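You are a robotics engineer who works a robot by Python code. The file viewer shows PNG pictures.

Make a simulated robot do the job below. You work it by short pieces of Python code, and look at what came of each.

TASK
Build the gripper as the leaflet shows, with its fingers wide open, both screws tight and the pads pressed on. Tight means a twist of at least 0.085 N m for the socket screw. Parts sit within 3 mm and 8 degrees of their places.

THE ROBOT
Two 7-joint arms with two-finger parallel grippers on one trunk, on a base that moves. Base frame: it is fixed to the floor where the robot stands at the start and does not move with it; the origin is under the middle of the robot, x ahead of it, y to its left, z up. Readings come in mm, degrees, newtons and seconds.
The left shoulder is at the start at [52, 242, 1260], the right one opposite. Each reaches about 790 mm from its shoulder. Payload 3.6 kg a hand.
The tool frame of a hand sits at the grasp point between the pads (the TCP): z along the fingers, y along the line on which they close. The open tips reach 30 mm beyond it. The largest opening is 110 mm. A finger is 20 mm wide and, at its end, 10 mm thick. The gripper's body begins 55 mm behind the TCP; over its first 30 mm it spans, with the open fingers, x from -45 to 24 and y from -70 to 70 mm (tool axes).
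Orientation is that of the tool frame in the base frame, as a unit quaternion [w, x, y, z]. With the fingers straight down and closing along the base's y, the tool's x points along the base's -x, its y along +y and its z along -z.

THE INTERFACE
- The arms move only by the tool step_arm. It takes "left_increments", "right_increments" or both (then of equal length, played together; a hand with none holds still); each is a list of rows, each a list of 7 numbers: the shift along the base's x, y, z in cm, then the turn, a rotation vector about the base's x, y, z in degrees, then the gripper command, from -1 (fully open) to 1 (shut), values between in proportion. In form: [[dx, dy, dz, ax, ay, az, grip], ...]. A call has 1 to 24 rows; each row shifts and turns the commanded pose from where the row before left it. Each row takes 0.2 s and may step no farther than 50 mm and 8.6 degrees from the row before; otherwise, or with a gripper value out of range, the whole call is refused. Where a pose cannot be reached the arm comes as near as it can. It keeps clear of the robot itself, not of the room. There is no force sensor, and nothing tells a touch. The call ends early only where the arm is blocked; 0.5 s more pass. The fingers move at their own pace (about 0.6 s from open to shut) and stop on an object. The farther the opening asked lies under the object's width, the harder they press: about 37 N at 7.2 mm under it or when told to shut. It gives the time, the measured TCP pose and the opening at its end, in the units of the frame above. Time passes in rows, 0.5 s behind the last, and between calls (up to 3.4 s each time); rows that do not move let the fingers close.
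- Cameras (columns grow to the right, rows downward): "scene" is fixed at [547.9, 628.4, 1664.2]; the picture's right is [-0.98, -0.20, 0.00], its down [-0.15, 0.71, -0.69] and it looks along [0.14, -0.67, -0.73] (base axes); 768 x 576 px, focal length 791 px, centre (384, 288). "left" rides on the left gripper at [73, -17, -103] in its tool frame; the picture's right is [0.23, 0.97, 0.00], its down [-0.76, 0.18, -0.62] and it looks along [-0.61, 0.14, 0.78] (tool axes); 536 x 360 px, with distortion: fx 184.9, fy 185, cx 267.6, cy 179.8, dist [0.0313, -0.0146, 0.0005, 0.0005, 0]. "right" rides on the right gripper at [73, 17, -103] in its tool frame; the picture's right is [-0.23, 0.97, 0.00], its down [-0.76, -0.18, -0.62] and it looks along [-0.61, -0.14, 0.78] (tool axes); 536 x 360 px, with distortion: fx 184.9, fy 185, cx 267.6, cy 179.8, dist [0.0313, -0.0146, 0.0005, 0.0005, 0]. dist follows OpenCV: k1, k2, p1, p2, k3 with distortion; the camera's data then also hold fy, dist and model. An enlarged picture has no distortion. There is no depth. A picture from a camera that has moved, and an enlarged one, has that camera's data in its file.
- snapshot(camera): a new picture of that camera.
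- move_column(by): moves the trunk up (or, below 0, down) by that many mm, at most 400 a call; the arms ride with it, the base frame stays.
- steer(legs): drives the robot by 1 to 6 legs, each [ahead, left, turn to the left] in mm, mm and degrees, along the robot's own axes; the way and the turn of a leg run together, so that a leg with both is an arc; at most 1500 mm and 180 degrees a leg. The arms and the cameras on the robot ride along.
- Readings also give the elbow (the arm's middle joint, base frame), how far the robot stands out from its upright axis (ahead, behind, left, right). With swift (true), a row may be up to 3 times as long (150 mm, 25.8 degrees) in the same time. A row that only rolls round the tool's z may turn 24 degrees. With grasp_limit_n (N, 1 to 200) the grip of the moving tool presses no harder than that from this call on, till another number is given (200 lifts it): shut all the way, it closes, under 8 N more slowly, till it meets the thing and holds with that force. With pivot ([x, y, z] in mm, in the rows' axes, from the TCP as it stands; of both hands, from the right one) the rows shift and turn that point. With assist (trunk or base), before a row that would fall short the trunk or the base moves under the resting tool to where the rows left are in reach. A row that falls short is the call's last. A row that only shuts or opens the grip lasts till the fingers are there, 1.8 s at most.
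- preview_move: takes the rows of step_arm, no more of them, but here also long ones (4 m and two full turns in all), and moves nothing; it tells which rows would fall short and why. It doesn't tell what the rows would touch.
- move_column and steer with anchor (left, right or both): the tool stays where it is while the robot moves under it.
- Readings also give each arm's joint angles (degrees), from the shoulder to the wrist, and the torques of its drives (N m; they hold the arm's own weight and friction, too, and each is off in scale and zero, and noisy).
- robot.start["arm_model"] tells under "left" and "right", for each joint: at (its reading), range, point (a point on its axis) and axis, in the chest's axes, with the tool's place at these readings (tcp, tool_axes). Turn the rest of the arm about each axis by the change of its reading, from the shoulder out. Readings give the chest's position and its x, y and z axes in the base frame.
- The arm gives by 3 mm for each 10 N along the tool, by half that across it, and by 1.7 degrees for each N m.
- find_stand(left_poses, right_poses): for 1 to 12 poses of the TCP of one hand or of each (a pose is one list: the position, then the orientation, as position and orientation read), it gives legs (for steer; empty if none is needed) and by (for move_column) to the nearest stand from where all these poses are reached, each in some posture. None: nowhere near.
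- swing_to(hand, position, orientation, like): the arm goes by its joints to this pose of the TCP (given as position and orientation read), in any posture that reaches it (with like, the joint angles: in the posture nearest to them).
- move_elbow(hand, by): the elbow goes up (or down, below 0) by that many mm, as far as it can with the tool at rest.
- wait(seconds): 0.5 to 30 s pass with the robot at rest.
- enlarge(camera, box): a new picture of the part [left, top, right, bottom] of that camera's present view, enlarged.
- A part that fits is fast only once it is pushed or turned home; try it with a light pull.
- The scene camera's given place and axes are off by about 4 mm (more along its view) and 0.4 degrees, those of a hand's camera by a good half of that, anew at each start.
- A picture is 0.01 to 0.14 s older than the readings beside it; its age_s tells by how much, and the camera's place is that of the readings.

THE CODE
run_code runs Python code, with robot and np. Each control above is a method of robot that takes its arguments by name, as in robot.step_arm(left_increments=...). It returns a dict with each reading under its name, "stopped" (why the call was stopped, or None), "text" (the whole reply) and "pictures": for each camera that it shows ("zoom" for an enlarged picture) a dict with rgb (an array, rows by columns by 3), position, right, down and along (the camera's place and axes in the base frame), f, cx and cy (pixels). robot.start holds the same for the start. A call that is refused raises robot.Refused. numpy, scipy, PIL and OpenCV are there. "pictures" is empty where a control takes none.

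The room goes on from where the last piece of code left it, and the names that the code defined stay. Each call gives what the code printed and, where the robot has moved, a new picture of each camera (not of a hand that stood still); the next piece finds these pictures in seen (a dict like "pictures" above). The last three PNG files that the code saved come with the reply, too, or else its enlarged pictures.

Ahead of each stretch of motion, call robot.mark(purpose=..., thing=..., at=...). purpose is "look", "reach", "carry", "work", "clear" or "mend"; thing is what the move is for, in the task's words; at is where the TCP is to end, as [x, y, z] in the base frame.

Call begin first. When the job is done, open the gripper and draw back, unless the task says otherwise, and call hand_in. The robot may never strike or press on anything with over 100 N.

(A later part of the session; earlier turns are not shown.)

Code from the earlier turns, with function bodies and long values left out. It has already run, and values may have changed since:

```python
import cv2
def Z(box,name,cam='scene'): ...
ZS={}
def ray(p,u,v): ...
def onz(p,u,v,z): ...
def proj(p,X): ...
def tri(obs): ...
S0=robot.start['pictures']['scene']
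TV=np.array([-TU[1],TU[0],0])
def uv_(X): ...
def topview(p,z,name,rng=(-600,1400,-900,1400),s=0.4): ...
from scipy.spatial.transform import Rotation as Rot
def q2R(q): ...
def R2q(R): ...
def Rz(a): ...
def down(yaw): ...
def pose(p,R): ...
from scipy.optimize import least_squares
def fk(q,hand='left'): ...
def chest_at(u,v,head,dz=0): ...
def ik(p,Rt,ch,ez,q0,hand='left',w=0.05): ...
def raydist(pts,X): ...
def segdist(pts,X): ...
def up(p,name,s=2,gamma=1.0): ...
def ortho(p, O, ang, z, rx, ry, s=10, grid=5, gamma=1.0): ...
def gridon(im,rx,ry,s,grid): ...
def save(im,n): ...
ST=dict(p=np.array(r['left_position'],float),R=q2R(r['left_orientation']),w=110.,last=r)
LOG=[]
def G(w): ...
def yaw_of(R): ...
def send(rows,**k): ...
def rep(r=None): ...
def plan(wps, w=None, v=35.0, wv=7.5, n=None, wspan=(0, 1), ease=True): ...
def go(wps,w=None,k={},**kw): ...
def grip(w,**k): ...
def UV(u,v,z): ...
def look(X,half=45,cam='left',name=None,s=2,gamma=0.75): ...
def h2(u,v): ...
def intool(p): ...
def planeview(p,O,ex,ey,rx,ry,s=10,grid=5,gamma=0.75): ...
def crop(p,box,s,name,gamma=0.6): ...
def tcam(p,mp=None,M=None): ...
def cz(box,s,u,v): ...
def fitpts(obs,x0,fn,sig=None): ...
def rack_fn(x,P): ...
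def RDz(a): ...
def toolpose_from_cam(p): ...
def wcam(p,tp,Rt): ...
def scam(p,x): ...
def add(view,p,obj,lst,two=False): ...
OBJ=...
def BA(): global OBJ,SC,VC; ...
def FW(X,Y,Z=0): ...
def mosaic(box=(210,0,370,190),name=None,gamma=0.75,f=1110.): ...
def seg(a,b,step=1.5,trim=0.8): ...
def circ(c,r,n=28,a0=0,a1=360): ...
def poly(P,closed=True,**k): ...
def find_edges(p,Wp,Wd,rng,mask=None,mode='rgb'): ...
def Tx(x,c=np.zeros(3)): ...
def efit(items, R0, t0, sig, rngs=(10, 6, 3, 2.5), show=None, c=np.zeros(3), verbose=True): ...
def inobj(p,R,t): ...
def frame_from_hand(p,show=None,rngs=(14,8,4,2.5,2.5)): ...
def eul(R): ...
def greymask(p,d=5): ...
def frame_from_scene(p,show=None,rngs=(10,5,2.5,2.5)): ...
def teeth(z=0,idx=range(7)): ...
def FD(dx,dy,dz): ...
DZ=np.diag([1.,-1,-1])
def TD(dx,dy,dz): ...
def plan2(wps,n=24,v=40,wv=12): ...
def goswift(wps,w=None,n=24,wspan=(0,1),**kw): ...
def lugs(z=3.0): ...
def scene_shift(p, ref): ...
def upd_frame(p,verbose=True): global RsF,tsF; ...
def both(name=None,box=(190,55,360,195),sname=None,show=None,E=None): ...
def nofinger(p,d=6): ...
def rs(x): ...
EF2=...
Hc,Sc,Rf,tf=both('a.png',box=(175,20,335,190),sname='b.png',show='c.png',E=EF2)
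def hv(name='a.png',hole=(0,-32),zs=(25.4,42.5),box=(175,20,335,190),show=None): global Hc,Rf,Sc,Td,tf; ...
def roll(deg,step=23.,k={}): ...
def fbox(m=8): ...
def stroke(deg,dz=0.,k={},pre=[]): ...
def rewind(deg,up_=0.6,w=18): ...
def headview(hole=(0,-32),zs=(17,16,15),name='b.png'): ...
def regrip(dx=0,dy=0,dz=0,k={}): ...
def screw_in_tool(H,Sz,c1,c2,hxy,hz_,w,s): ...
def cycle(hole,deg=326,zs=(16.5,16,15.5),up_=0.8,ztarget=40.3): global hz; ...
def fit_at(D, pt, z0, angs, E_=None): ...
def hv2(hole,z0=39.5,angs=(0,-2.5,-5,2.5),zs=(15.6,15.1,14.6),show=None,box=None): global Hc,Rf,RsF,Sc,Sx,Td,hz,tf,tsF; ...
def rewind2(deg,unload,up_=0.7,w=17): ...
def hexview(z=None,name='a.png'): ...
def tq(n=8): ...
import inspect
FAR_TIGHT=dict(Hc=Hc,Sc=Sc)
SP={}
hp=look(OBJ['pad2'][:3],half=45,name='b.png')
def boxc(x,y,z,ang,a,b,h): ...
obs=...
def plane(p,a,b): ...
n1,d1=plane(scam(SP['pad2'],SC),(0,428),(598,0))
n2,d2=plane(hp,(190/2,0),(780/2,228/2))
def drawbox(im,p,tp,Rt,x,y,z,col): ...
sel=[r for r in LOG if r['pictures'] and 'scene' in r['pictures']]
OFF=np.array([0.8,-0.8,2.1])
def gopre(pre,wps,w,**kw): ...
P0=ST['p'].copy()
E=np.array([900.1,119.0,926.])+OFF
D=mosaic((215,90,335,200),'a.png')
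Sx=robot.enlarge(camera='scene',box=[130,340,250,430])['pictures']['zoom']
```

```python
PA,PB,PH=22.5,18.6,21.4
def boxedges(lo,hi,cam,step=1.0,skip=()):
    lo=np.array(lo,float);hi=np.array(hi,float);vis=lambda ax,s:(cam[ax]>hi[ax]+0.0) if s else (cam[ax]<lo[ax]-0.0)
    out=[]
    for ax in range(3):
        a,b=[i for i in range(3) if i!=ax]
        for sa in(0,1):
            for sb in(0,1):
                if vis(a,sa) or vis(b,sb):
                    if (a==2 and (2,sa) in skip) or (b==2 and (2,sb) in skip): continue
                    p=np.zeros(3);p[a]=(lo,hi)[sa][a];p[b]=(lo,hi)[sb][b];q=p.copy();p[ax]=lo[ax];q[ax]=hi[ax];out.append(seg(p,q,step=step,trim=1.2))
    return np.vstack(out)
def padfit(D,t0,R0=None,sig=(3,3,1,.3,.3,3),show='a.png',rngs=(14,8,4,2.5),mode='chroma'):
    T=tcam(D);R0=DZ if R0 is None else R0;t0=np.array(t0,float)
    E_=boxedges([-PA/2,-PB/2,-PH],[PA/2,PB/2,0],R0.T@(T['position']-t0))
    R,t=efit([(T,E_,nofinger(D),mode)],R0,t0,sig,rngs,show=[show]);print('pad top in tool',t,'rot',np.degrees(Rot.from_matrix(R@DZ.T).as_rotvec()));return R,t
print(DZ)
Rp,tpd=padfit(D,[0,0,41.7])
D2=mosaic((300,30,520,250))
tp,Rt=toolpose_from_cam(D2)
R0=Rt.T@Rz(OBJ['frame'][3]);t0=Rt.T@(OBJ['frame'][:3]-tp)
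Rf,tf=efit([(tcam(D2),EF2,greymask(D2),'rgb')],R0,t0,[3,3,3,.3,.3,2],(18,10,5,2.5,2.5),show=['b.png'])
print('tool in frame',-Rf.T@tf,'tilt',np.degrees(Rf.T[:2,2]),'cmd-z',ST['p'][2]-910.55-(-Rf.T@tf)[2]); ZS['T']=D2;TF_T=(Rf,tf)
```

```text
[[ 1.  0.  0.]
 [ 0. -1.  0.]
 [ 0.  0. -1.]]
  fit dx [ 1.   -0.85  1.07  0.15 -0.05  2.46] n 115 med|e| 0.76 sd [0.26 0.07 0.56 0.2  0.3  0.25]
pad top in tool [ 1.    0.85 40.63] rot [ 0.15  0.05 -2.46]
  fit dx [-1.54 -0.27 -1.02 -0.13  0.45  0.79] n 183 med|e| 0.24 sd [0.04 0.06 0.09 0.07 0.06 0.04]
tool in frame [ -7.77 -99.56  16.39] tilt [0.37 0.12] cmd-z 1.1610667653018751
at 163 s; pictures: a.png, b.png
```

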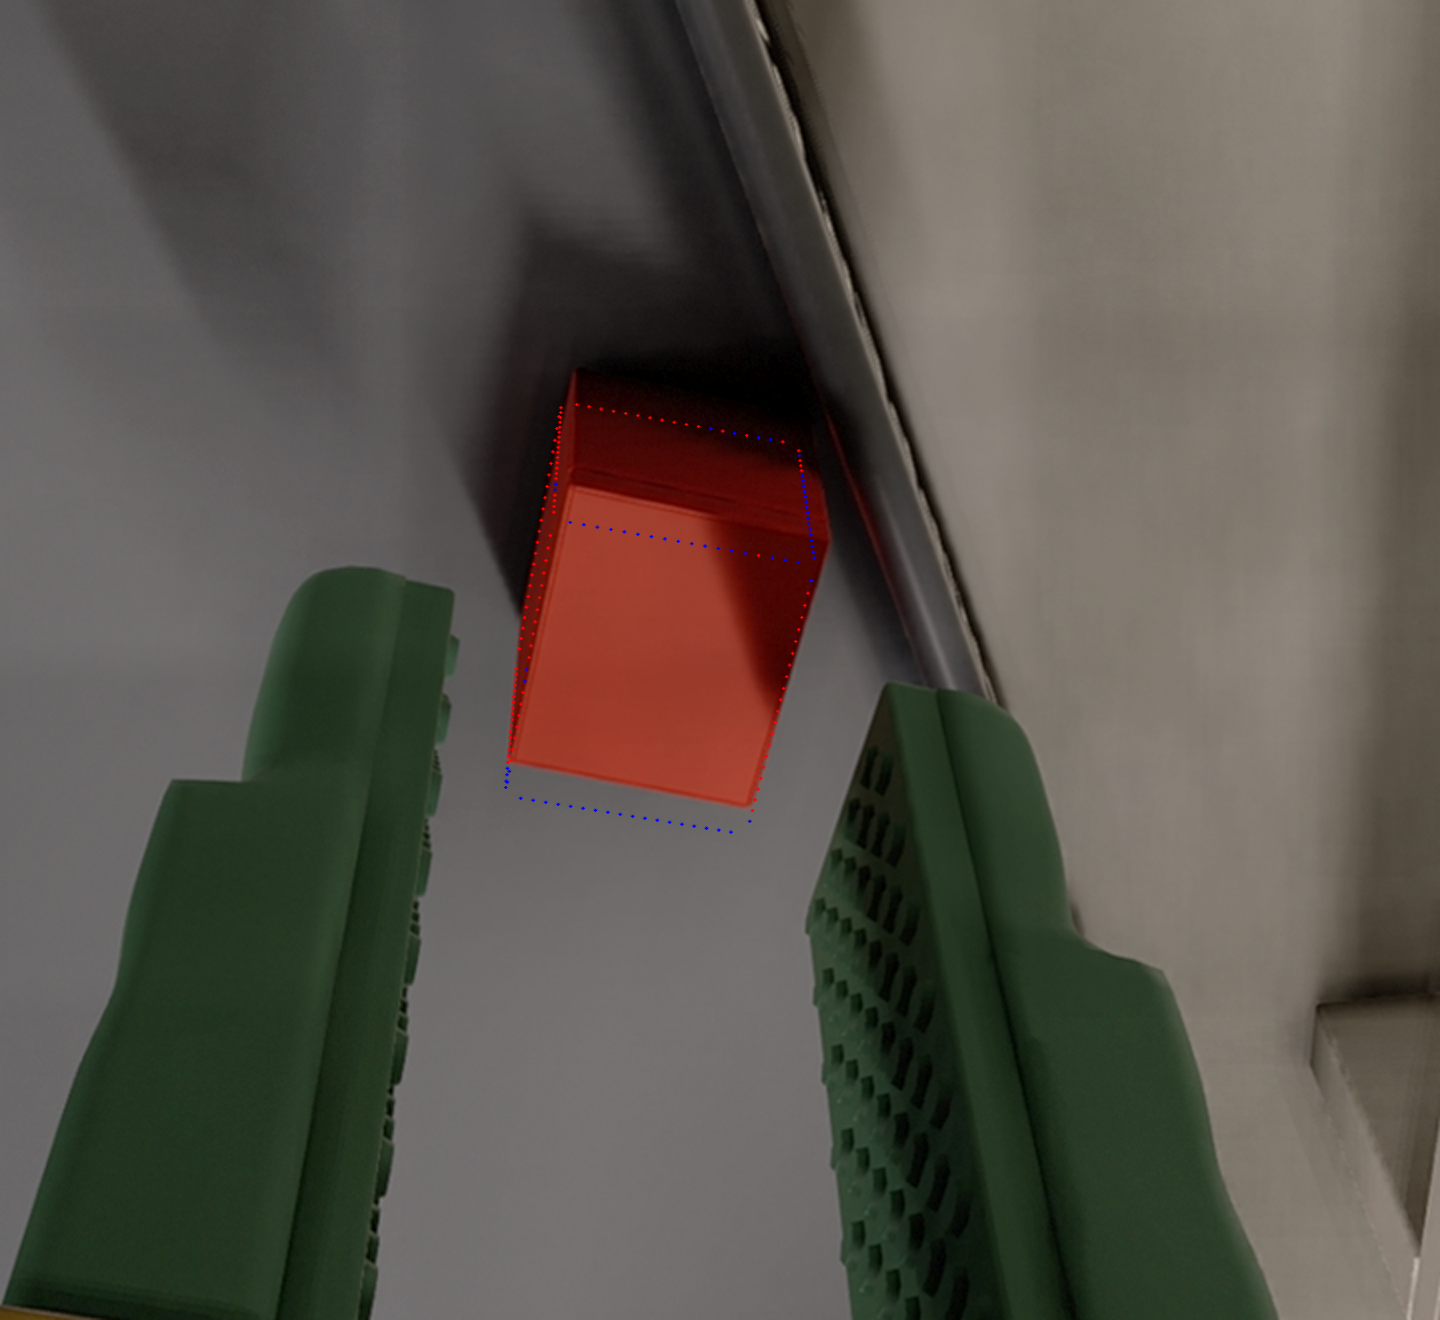

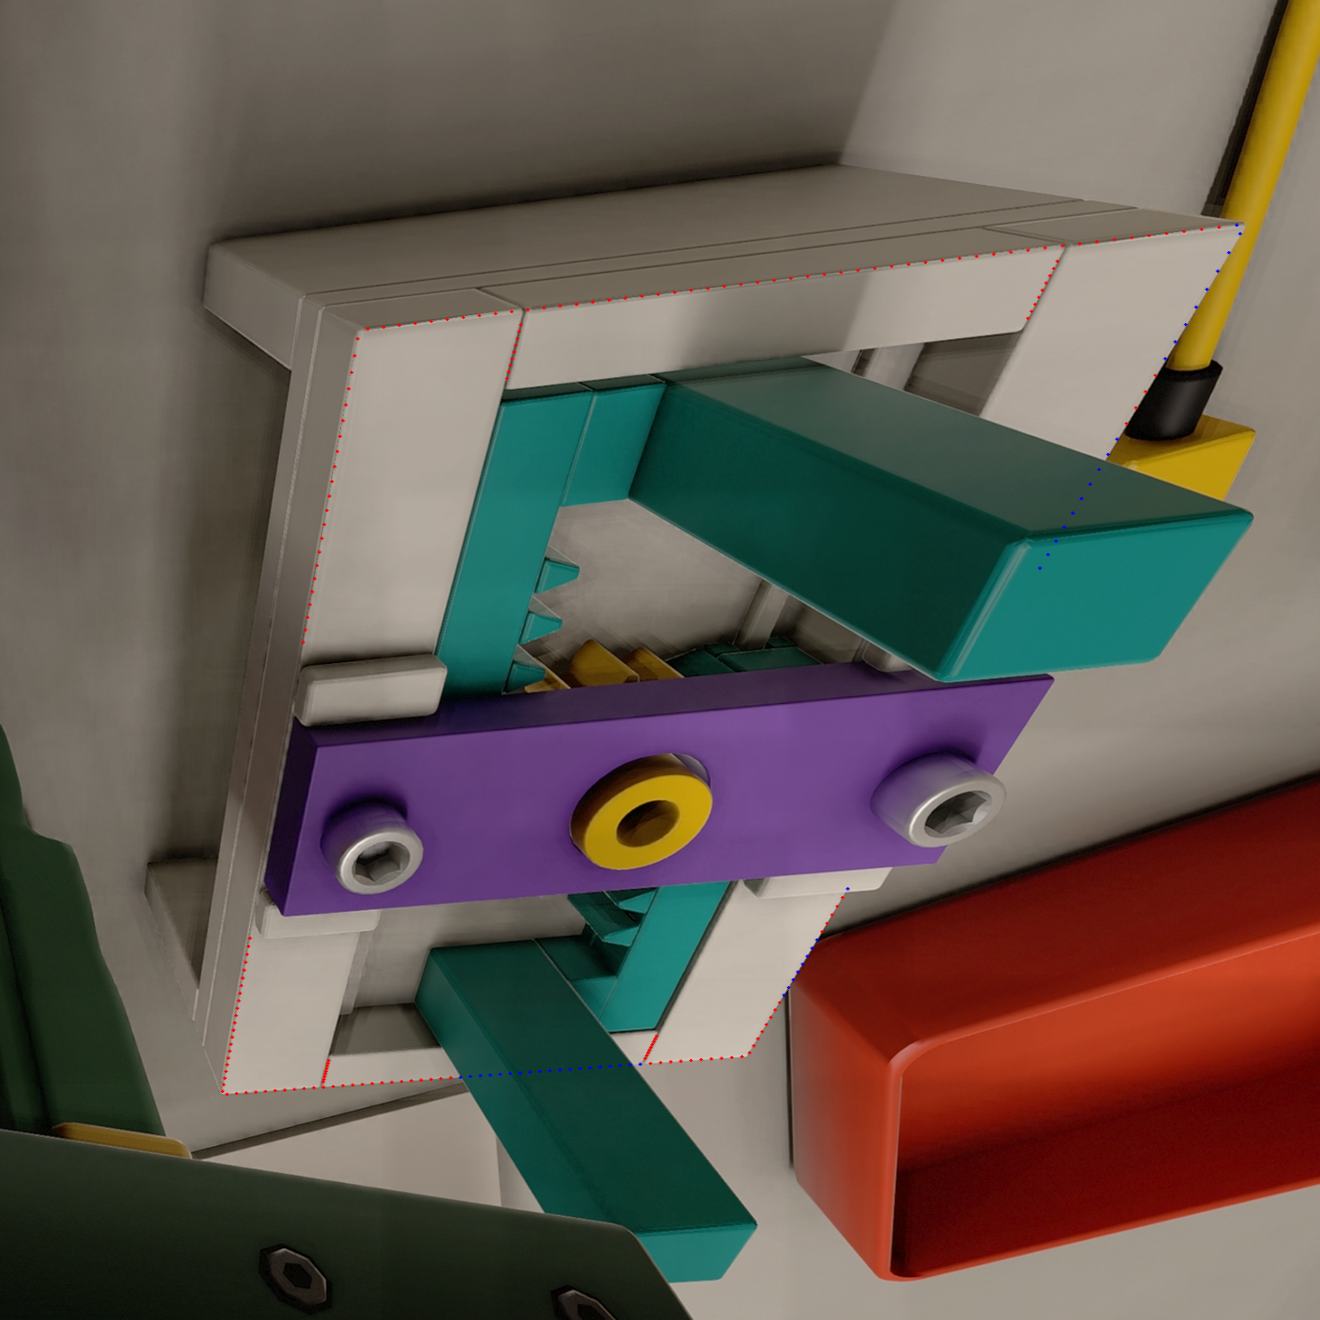

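```python
Rp,tpd=padfit(D,[3.2,1.2,42.5],sig=(3,3,.7,.3,.3,3),rngs=(10,6,4,2.5),mode='rgb')
HT=inobj(tcam(ZS['T']),*TF_T)
VIEWS=[HT,Hc,FAR_TIGHT['Hc'],FAR_TIGHT['Sc']]
def tealmask(p,d=5):
    im=p['rgb'].astype('f4')+3;g=(im[...,1]>im[...,0]*1.6)&(im[...,2]>im[...,0]*1.5)
    return cv2.dilate(g.astype('u1'),np.ones((2*d+1,2*d+1),'u1')).astype(bool)&nofinger(p,3)
def postedges(x,cam,zlo=14): return boxedges([x[0]-x[3]/2,x[1]-x[4]/2,zlo],[x[0]+x[3]/2,x[1]+x[4]/2,x[2]],cam,skip=[(2,0)])
for X in(-42.4,42.4):
    save(np.hstack([ortho(v,np.array([X,0]),0,41.5,(-12,12),(-14,14),s=18,grid=2,gamma=0.7) for v in VIEWS]),'b.png' if X<0 else 'c.png')
```

```text
fit dx [-0.17  0.11  0.9   0.36 -0.21  0.03] n 172 med|e| 0.30 sd [0.15 0.05 0.29 0.16 0.22 0.17]
pad top in tool [ 3.03  1.09 41.6 ] rot [ 0.36  0.21 -0.03]
at 163 s; pictures: a.png, b.png, c.png
```

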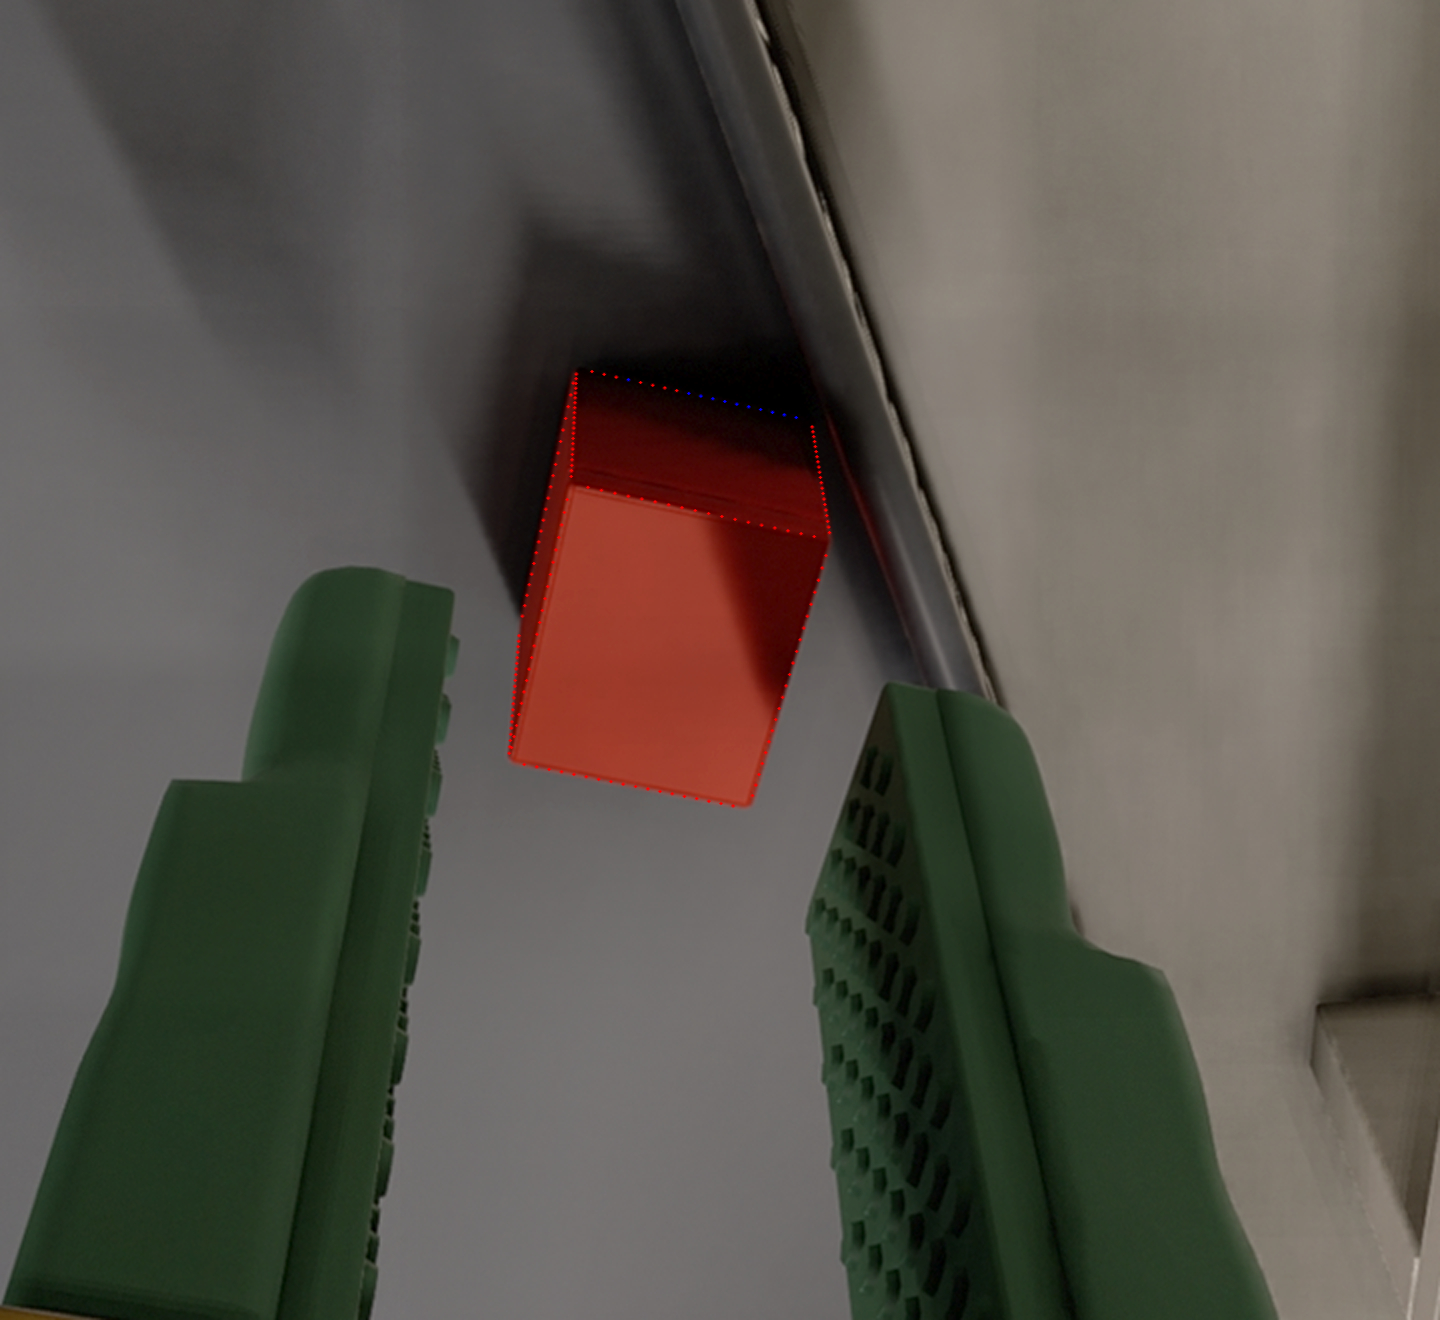

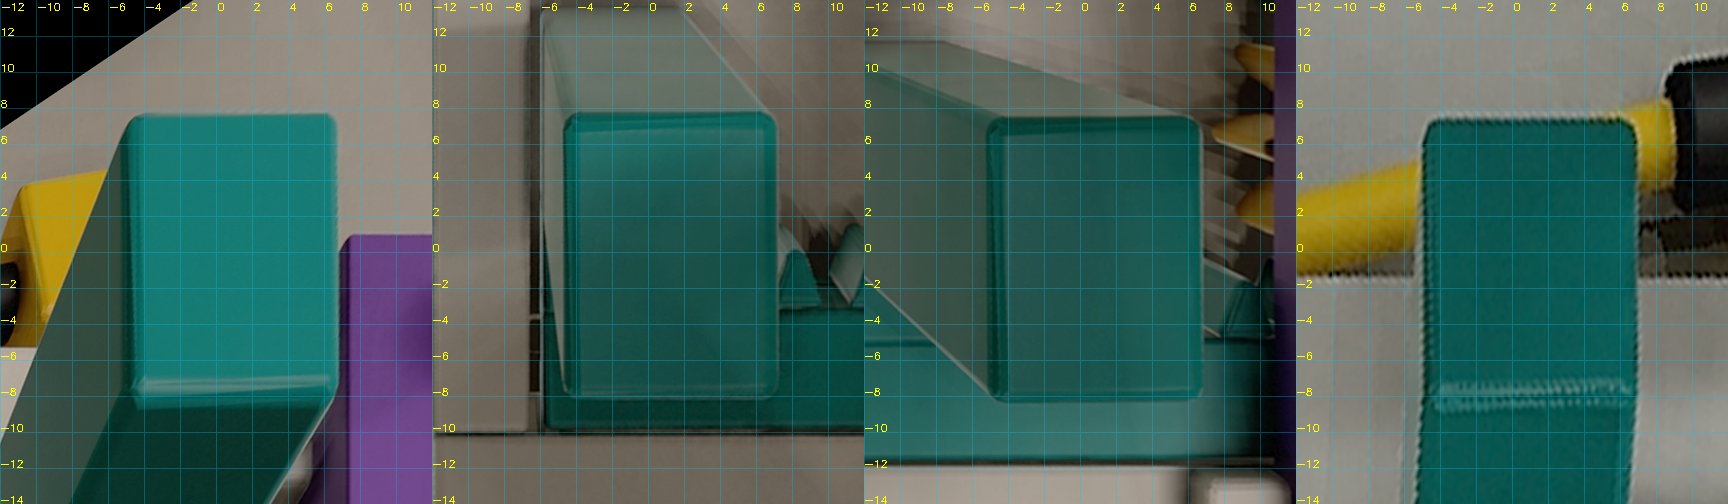

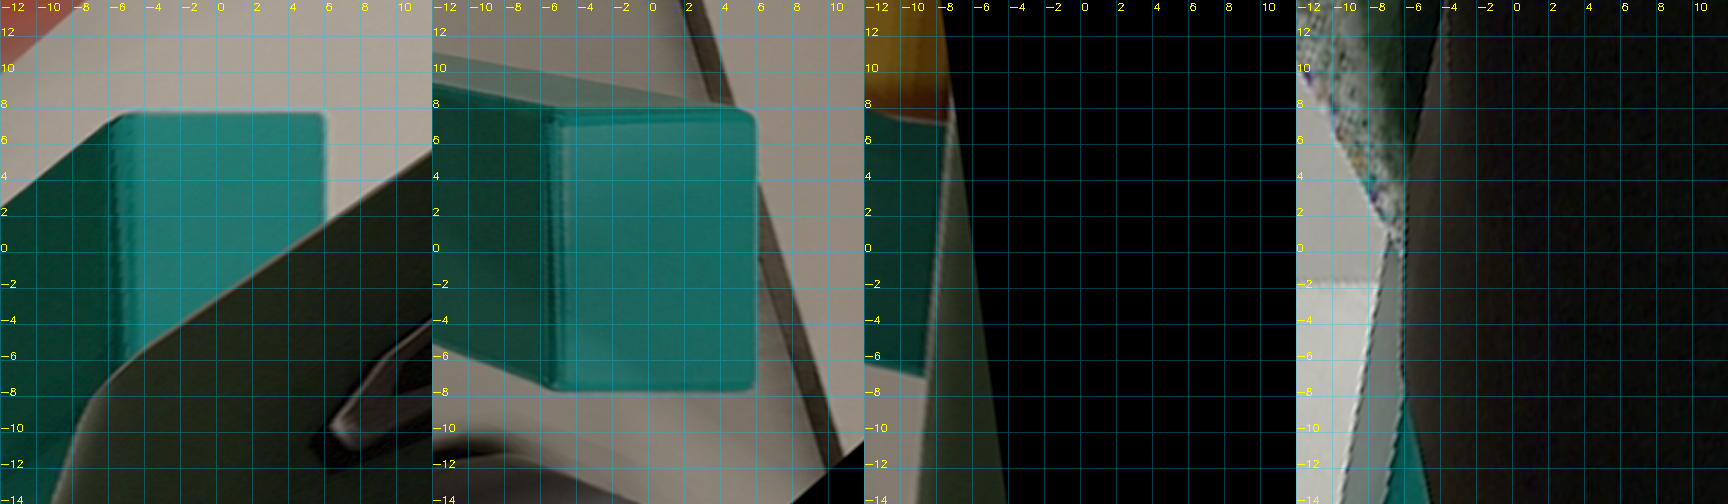

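```python
POSTA=np.array([-41.45,-0.25,41.5]);POSTB=np.array([42.6,0.0,41.5])
P0=ST['p'].copy();E=P0+TD(2.8,1.1,20.5)
rows,E4,w=plan([[*(P0+TD(2.6,1.0,9)),ST['yaw']],[*E,ST['yaw']]],28,v=8)
r=send(rows+[[0,0,0,0,0,0,1]]);ST['p']=E.copy();ST['w']=0;rep()
D=mosaic((215,100,335,200));ZS['U']=D
Rp,tpd=padfit(D,[0,0,21.5],sig=(3,3,.7,.5,.5,3),rngs=(10,6,4,2.5),mode='rgb')
Sx=robot.enlarge(camera='scene',box=[140,355,220,415])['pictures']['zoom'];up(Sx,'b.png',1,0.7);ZS['U_S']=Sx
```

```text
t 165.0 pos [902.6 119.3 907.7] err [-1.31  0.99  0.1 ] rot err [ 0.09  0.14 -0.07] open 18.2 
 q [58.9, 88.7, -83.9, 91.2, 107.8, -70.6, -86.2] tq [7.18, 10.11, 7.7, -1.25, 0.06, -0.09, 0.0] elbow [ 437.  641. 1241.]
  fit dx [-0.53  0.21  0.65 -0.01 -0.73  0.33] n 92 med|e| 0.23 sd [0.16 0.09 0.28 0.38 0.21 0.39]
pad top in tool [-0.53 -0.21 20.85] rot [-0.01  0.73 -0.33]
at 165 s; pictures: scene, left, a.png, b.png
```

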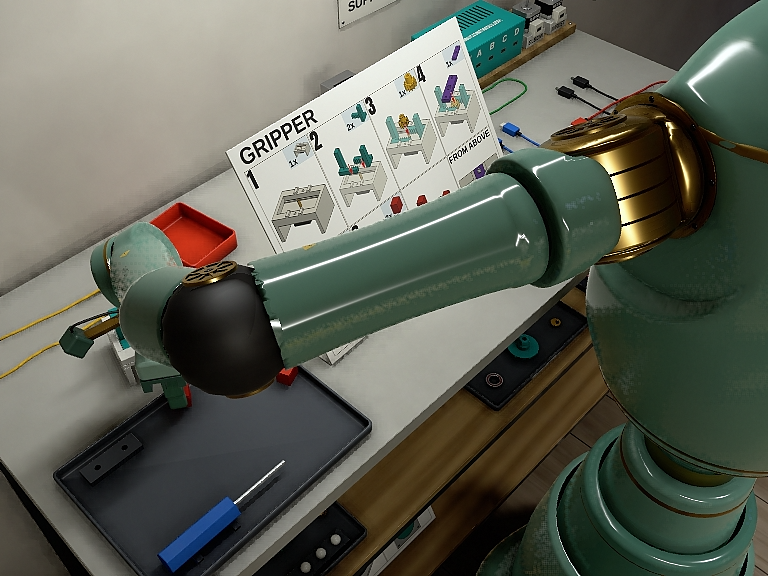

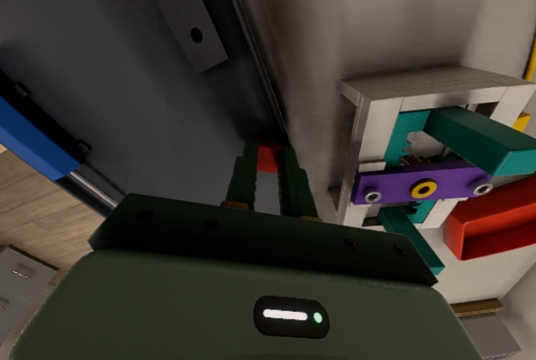

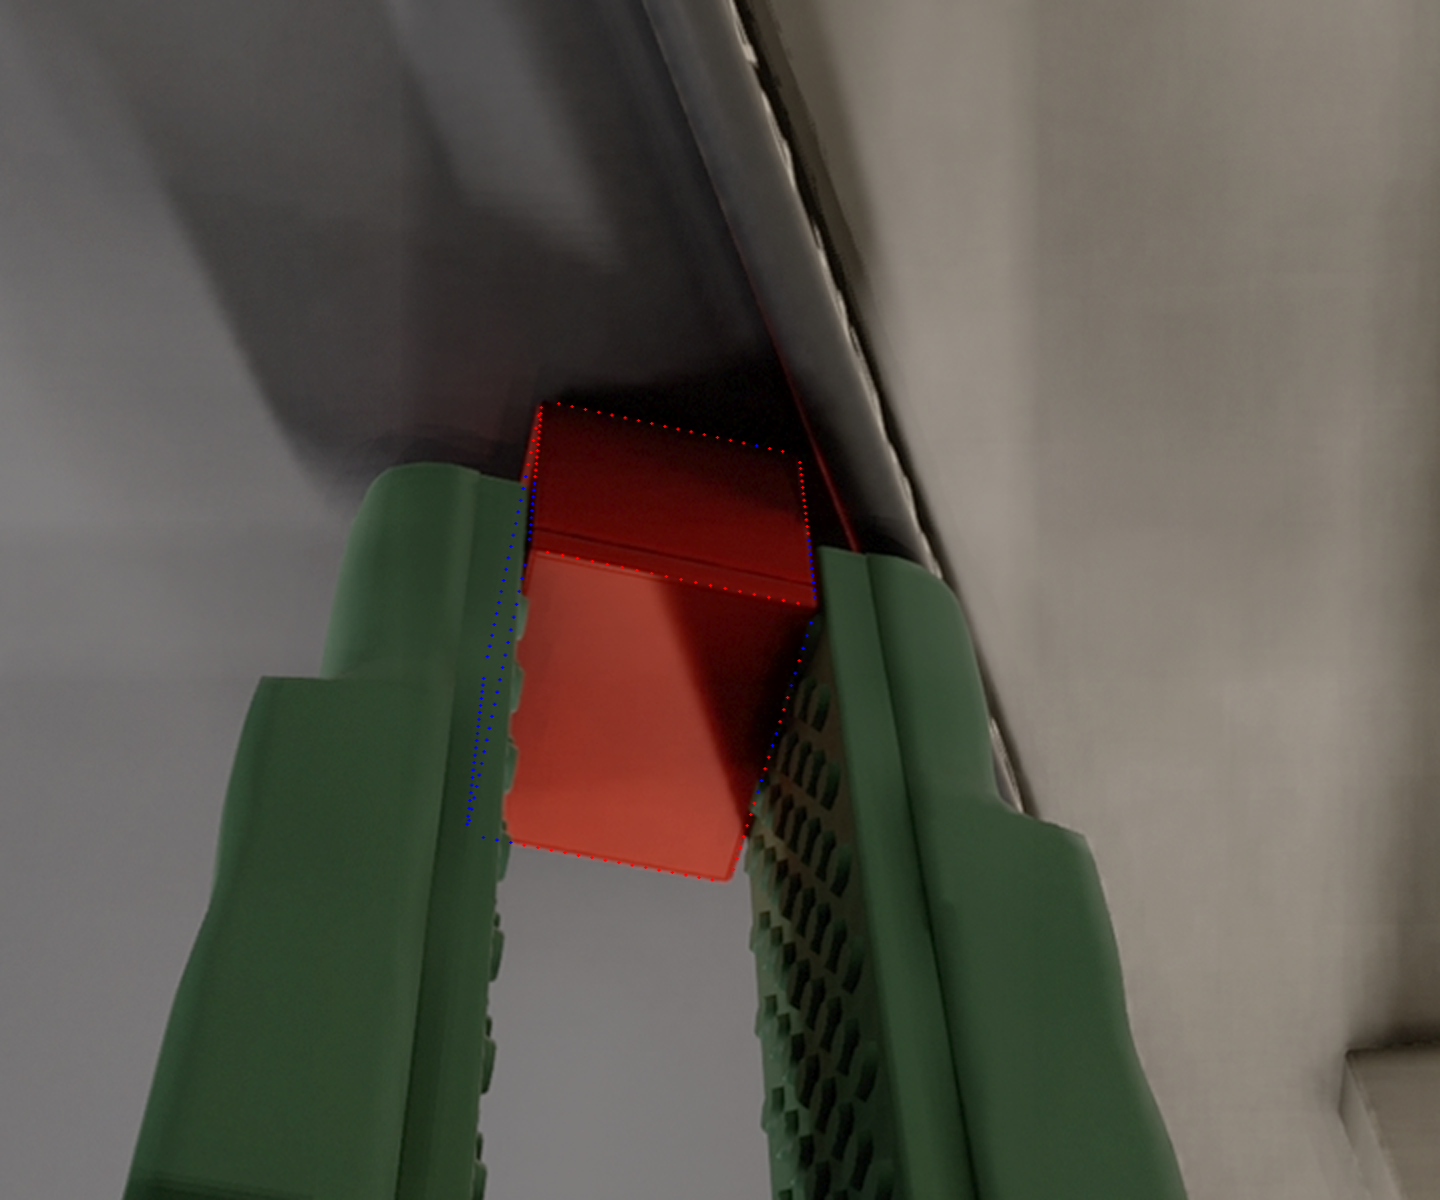

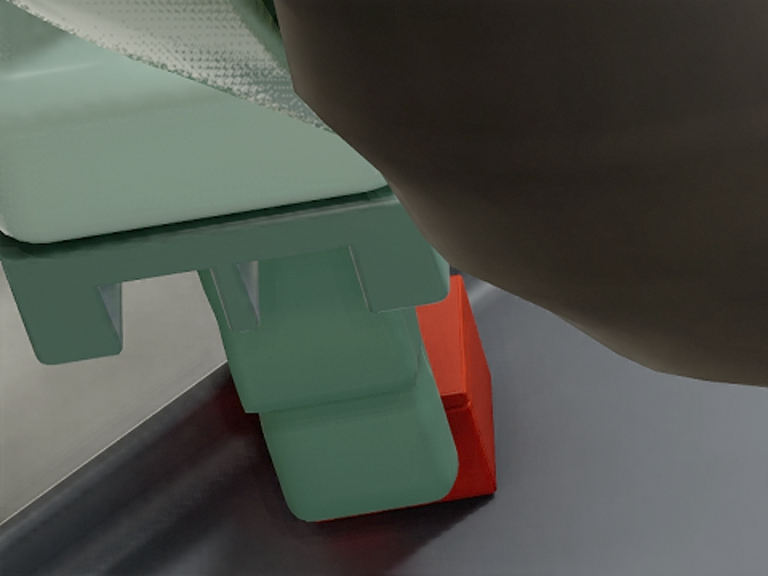

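```python
def CF(X,Y,z): q=np.array([939.55,63.57,0])+FD(X-0.5,Y+32.6,0);q[2]=z;return q
Rn=Rz(-227.8-ST['yaw'])@ST['R']
E=CF(*POSTA[:2],910.55+41.5+3+42.25+1.6)-Rn@np.array([-0.5,-0.2,0])
robot.mark(purpose='carry',thing='red pad onto the rack finger',at=[float(x) for x in FW(*POSTA)+[0,0,24]])
P0=ST['p'].copy()
r=go([[*(P0+[0,0,28]),-158],[*CF(-17,-74,985),-183],[*CF(-35,-22,1008),-215],[*(E+[0,0,6]),-226],[*E,-227.8]],0,v=30)
D=mosaic(fbox(10),'a.png');ZS['V']=D
u,v=proj(scam(S0,SC),FW(*POSTA))[0];BA=[int(u-40),int(v-36),int(u+40),int(v+24)]
Sx=robot.enlarge(camera='scene',box=BA)['pictures']['zoom'];up(Sx,'b.png',1,0.7);ZS['V_S']=Sx
```

```text
t 168.0 pos [992.2  69.1 998.7] err [-0.34  1.82 -0.2 ] rot err [-0.05 -0.1   0.  ] open 18.3 
 q [67.8, 75.4, -67.9, 69.3, 116.4, -100.7, -155.9] tq [10.48, 8.79, 7.91, -0.38, 0.1, -0.02, 0.05] elbow [ 501.  612. 1224.]
at 168 s; pictures: scene, left, a.png, b.png
```

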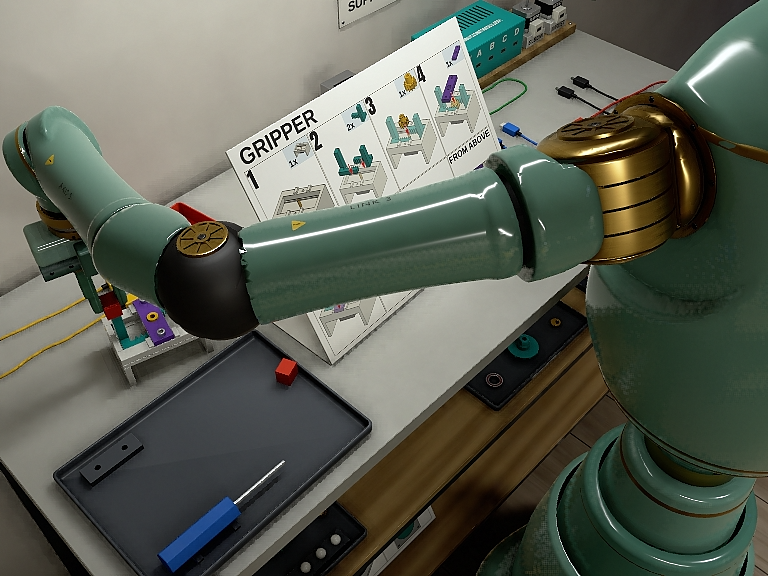

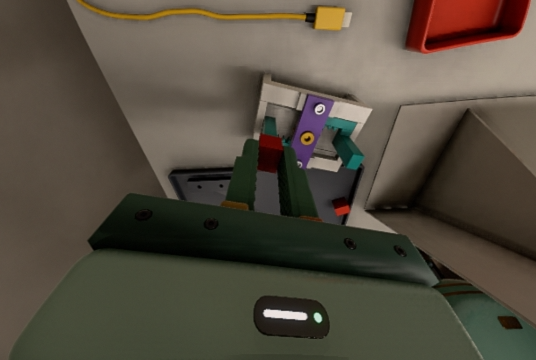

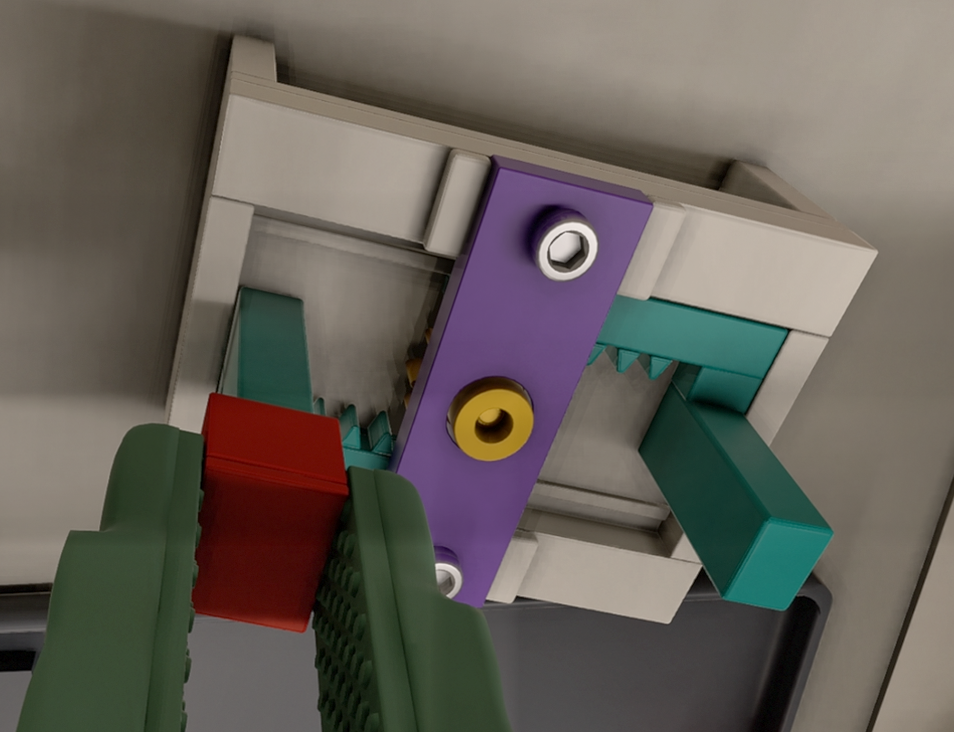

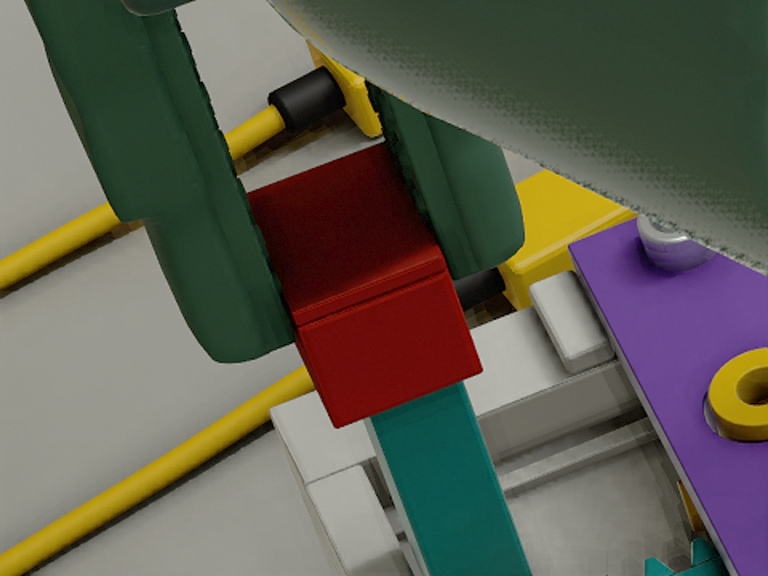

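```python
SB2=[70,270,250,405]
def redmask(p,d=6):
    im=p['rgb'].astype('f4')+3;g=(im[...,0]>im[...,1]*2.2)&(im[...,0]>im[...,2]*2.2)
    return cv2.dilate(g.astype('u1'),np.ones((2*d+1,2*d+1),'u1')).astype(bool)&nofinger(p,3)
def framefit(D,Rf0,tf0,show=None):
    return efit([(tcam(D),EF2,greymask(D),'rgb')],Rf0,tf0,[3,3,3,.3,.3,2],(18,10,5,2.5,2.5),show=[show])
D=ZS['V'];R0=ST['R'].T@Rz(-137.8);t0=np.array([-0.5,-0.2,45.25])-R0@POSTA
Rf,tf=framefit(D,R0,t0,'a.png')
print('tool in frame',-Rf.T@tf,'tilt',np.degrees(Rf.T[:2,2]),'tool x heading in frame',np.degrees(np.arctan2(Rf.T[1,0],Rf.T[0,0])),'post in tool',Rf@POSTA+tf)
Sw=robot.enlarge(camera='scene',box=SB2)['pictures']['zoom']
RsF,tsF=efit([(scam(Sw,SC),EF2,greymask(Sw),'rgb')],Rz(-137.8),OBJ['frame'][:3],[2,2,.05,.02,.02,1],(12,6,3,2.5),show=['b.png']);print(tsF,eul(RsF))
Hc=inobj(tcam(D),Rf,tf);Sc=inobj(scam(ZS['V_S'],SC),RsF,tsF)
def padboth(Hc,Sc,R0,t0,show=('a.png','c.png'),sig=(3,3,3,1,1,2)):
    it=[]
    for p in (Hc,Sc):
        if p is None: continue
        E_=boxedges([-PA/2,-PB/2,-PH],[PA/2,PB/2,0],R0.T@(p['position']-t0));it.append((p,E_,redmask(p),'rgb'))
    R,t=efit(it,R0,t0,sig,(10,6,4,2.5),show=list(show));print('pad top in frame',t,'bottom',t-R[:,2]*PH,'eul',eul(R));return R,t
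Rq,tq_=padboth(Hc,Sc,Rf.T@DZ,Rf.T@(np.array([-0.5,-0.2,20.85])-tf),show=(None,'c.png'))
print('pad top in tool',Rf@tq_+tf)
```

```text
fit dx [ 0.02  0.91 -0.13  0.87 -0.15  0.78] n 161 med|e| 0.40 sd [0.05 0.07 0.26 0.14 0.23 0.06]
tool in frame [-41.04   1.22  86.99] tilt [-0.16 -0.86] tool x heading in frame 89.22018141574829 post in tool [-0.78 -0.27 45.5 ]
  fit dx [ 0.4  -1.06 -0.    0.    0.    0.36] n 102 med|e| 0.24 sd [0.07 0.12 0.05 0.02 0.02 0.12]
[959.29  41.21 910.55] [   0.     -0.   -137.44]
  fit dx [-0.45  0.99 -0.61 -0.68 -0.7  -1.64] n 181 med|e| 0.59 sd [0.04 0.06 0.05 0.22 0.21 0.18]
pad top in frame [-42.31  -0.04  65.54] bottom [-42.11  -0.11  44.14] eul [-0.56 -0.29 87.58]
pad top in tool [-0.95 -1.19 21.46]
at 168 s; pictures: a.png, b.png, c.png
```

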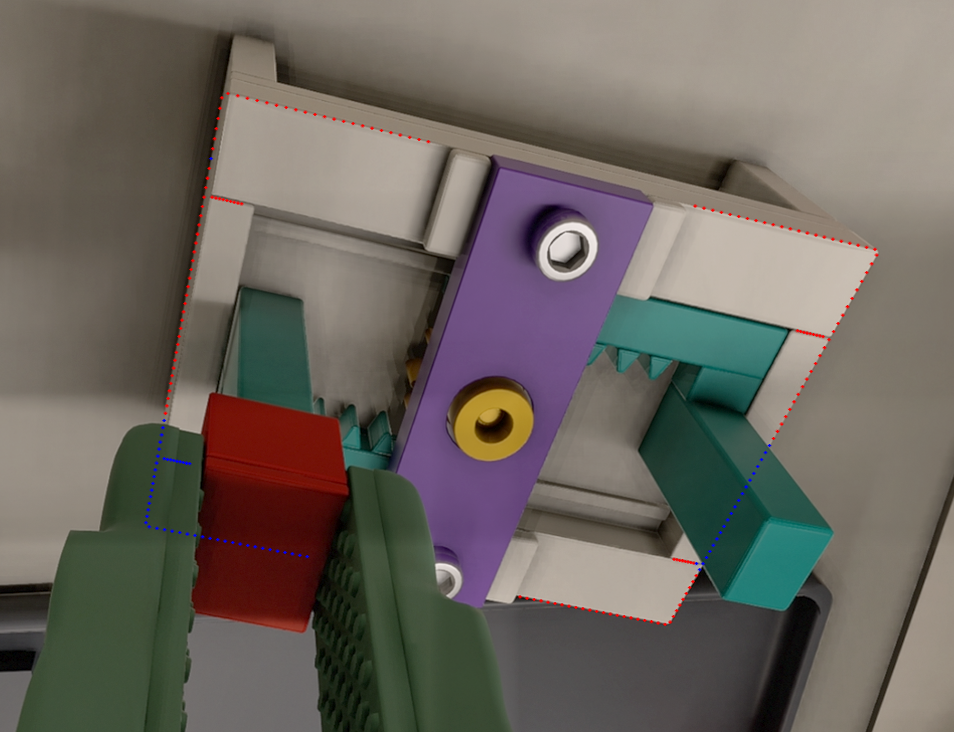

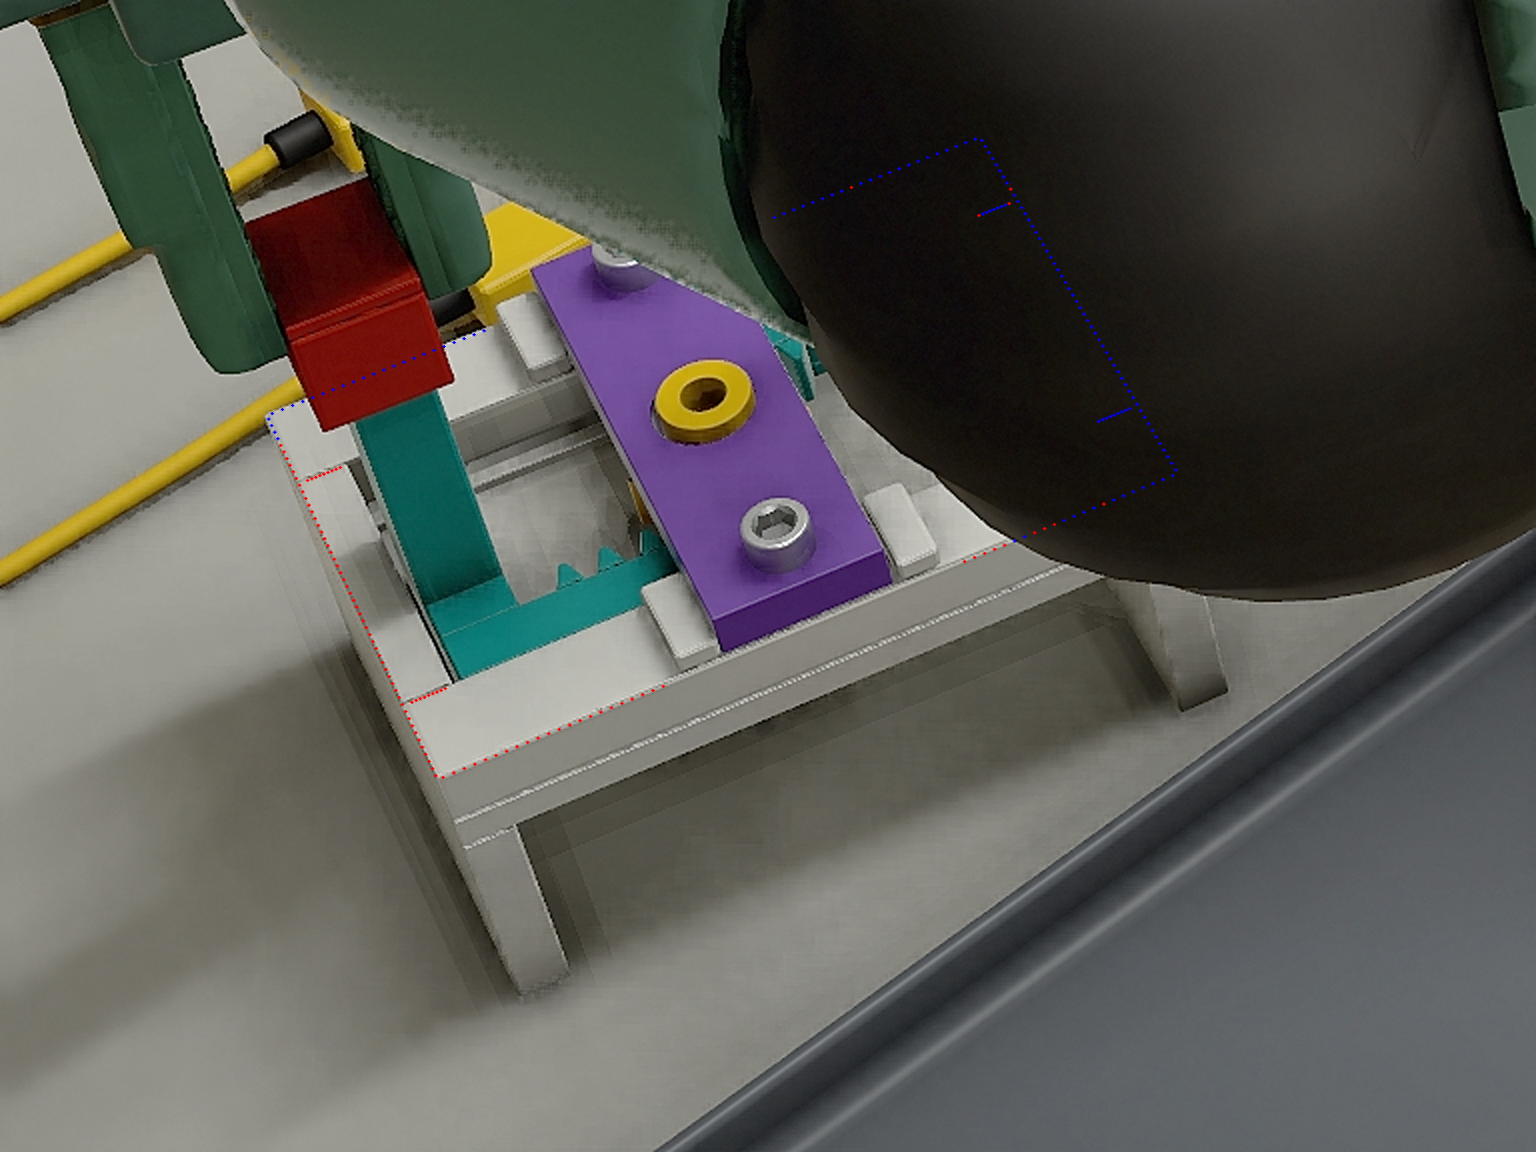

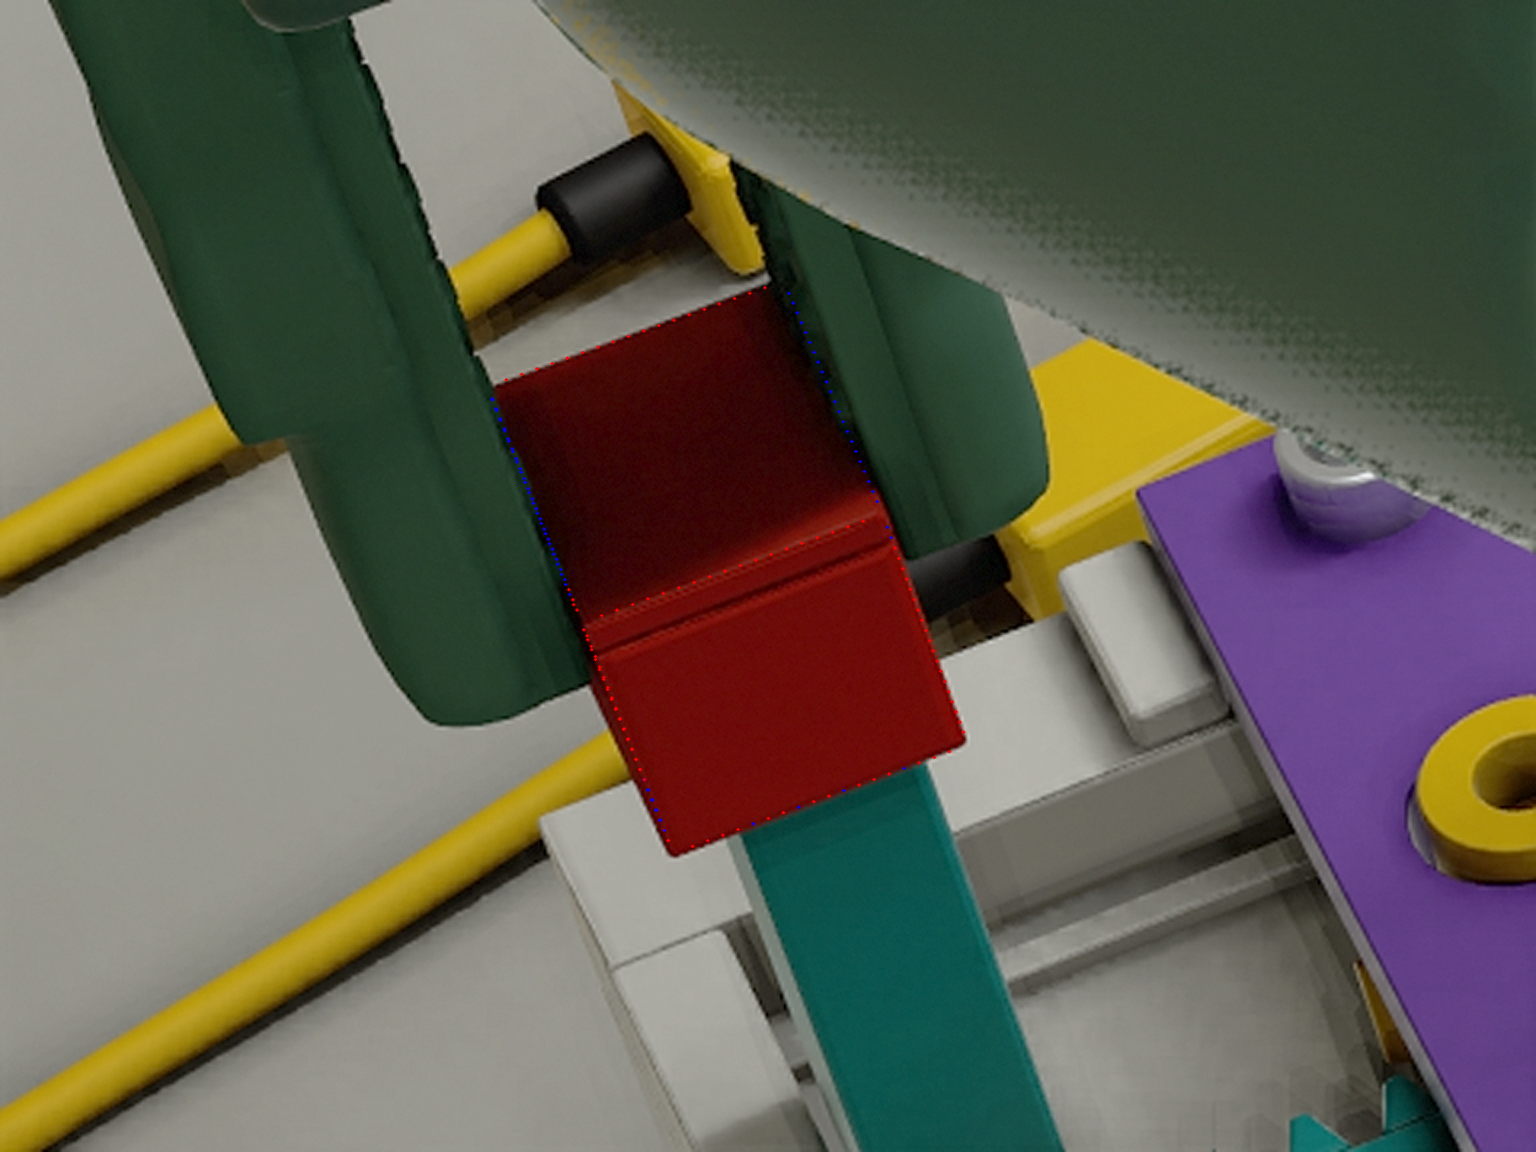

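```python
def elev(p,Y,X0,rx=(-12,12),rz=(26,68),s=18,grid=2,gamma=0.6):
    xs=np.arange(rx[0],rx[1],1/s)+X0;zs=np.arange(rz[1],rz[0],-1/s);X,Z=np.meshgrid(xs,zs)
    q=proj(p,np.stack([X,0*X+Y,Z],-1).reshape(-1,3)).reshape(X.shape+(2,)).astype('f4')
    im=cv2.remap(p['rgb'],q[...,0],q[...,1],cv2.INTER_CUBIC);return gridon((255*(im/255.)**gamma).astype('u1'),rx,rz,s,grid)
X0=POSTA[0]
save(np.hstack([elev(Sc,-8.25,X0),elev(Sc,-11.4,X0),elev(Hc,7.75,X0),elev(Hc,11.1,X0)]),'a.png')
Rp,tpd=padfit(ZS['V'],[-0.5,-0.2,20.85],sig=(3,3,.5,.5,.5,3),rngs=(10,6,4,2.5),mode='rgb',show=None)
print('pad by hand cam in frame',Rf.T@(tpd-tf),Rf.T@(tpd-Rp[:,2]*PH-tf))
```

```text
fit dx [-0.21  0.07 -0.13  0.03 -0.91  0.88] n 62 med|e| 0.43 sd [0.21 0.12 0.35 0.42 0.31 0.47]
pad top in tool [-0.71 -0.27 20.98] rot [ 0.03  0.91 -0.88]
pad by hand cam in frame [-41.38   0.19  66.02] [-41.44   0.21  44.62]
at 168 s; pictures: a.png
```

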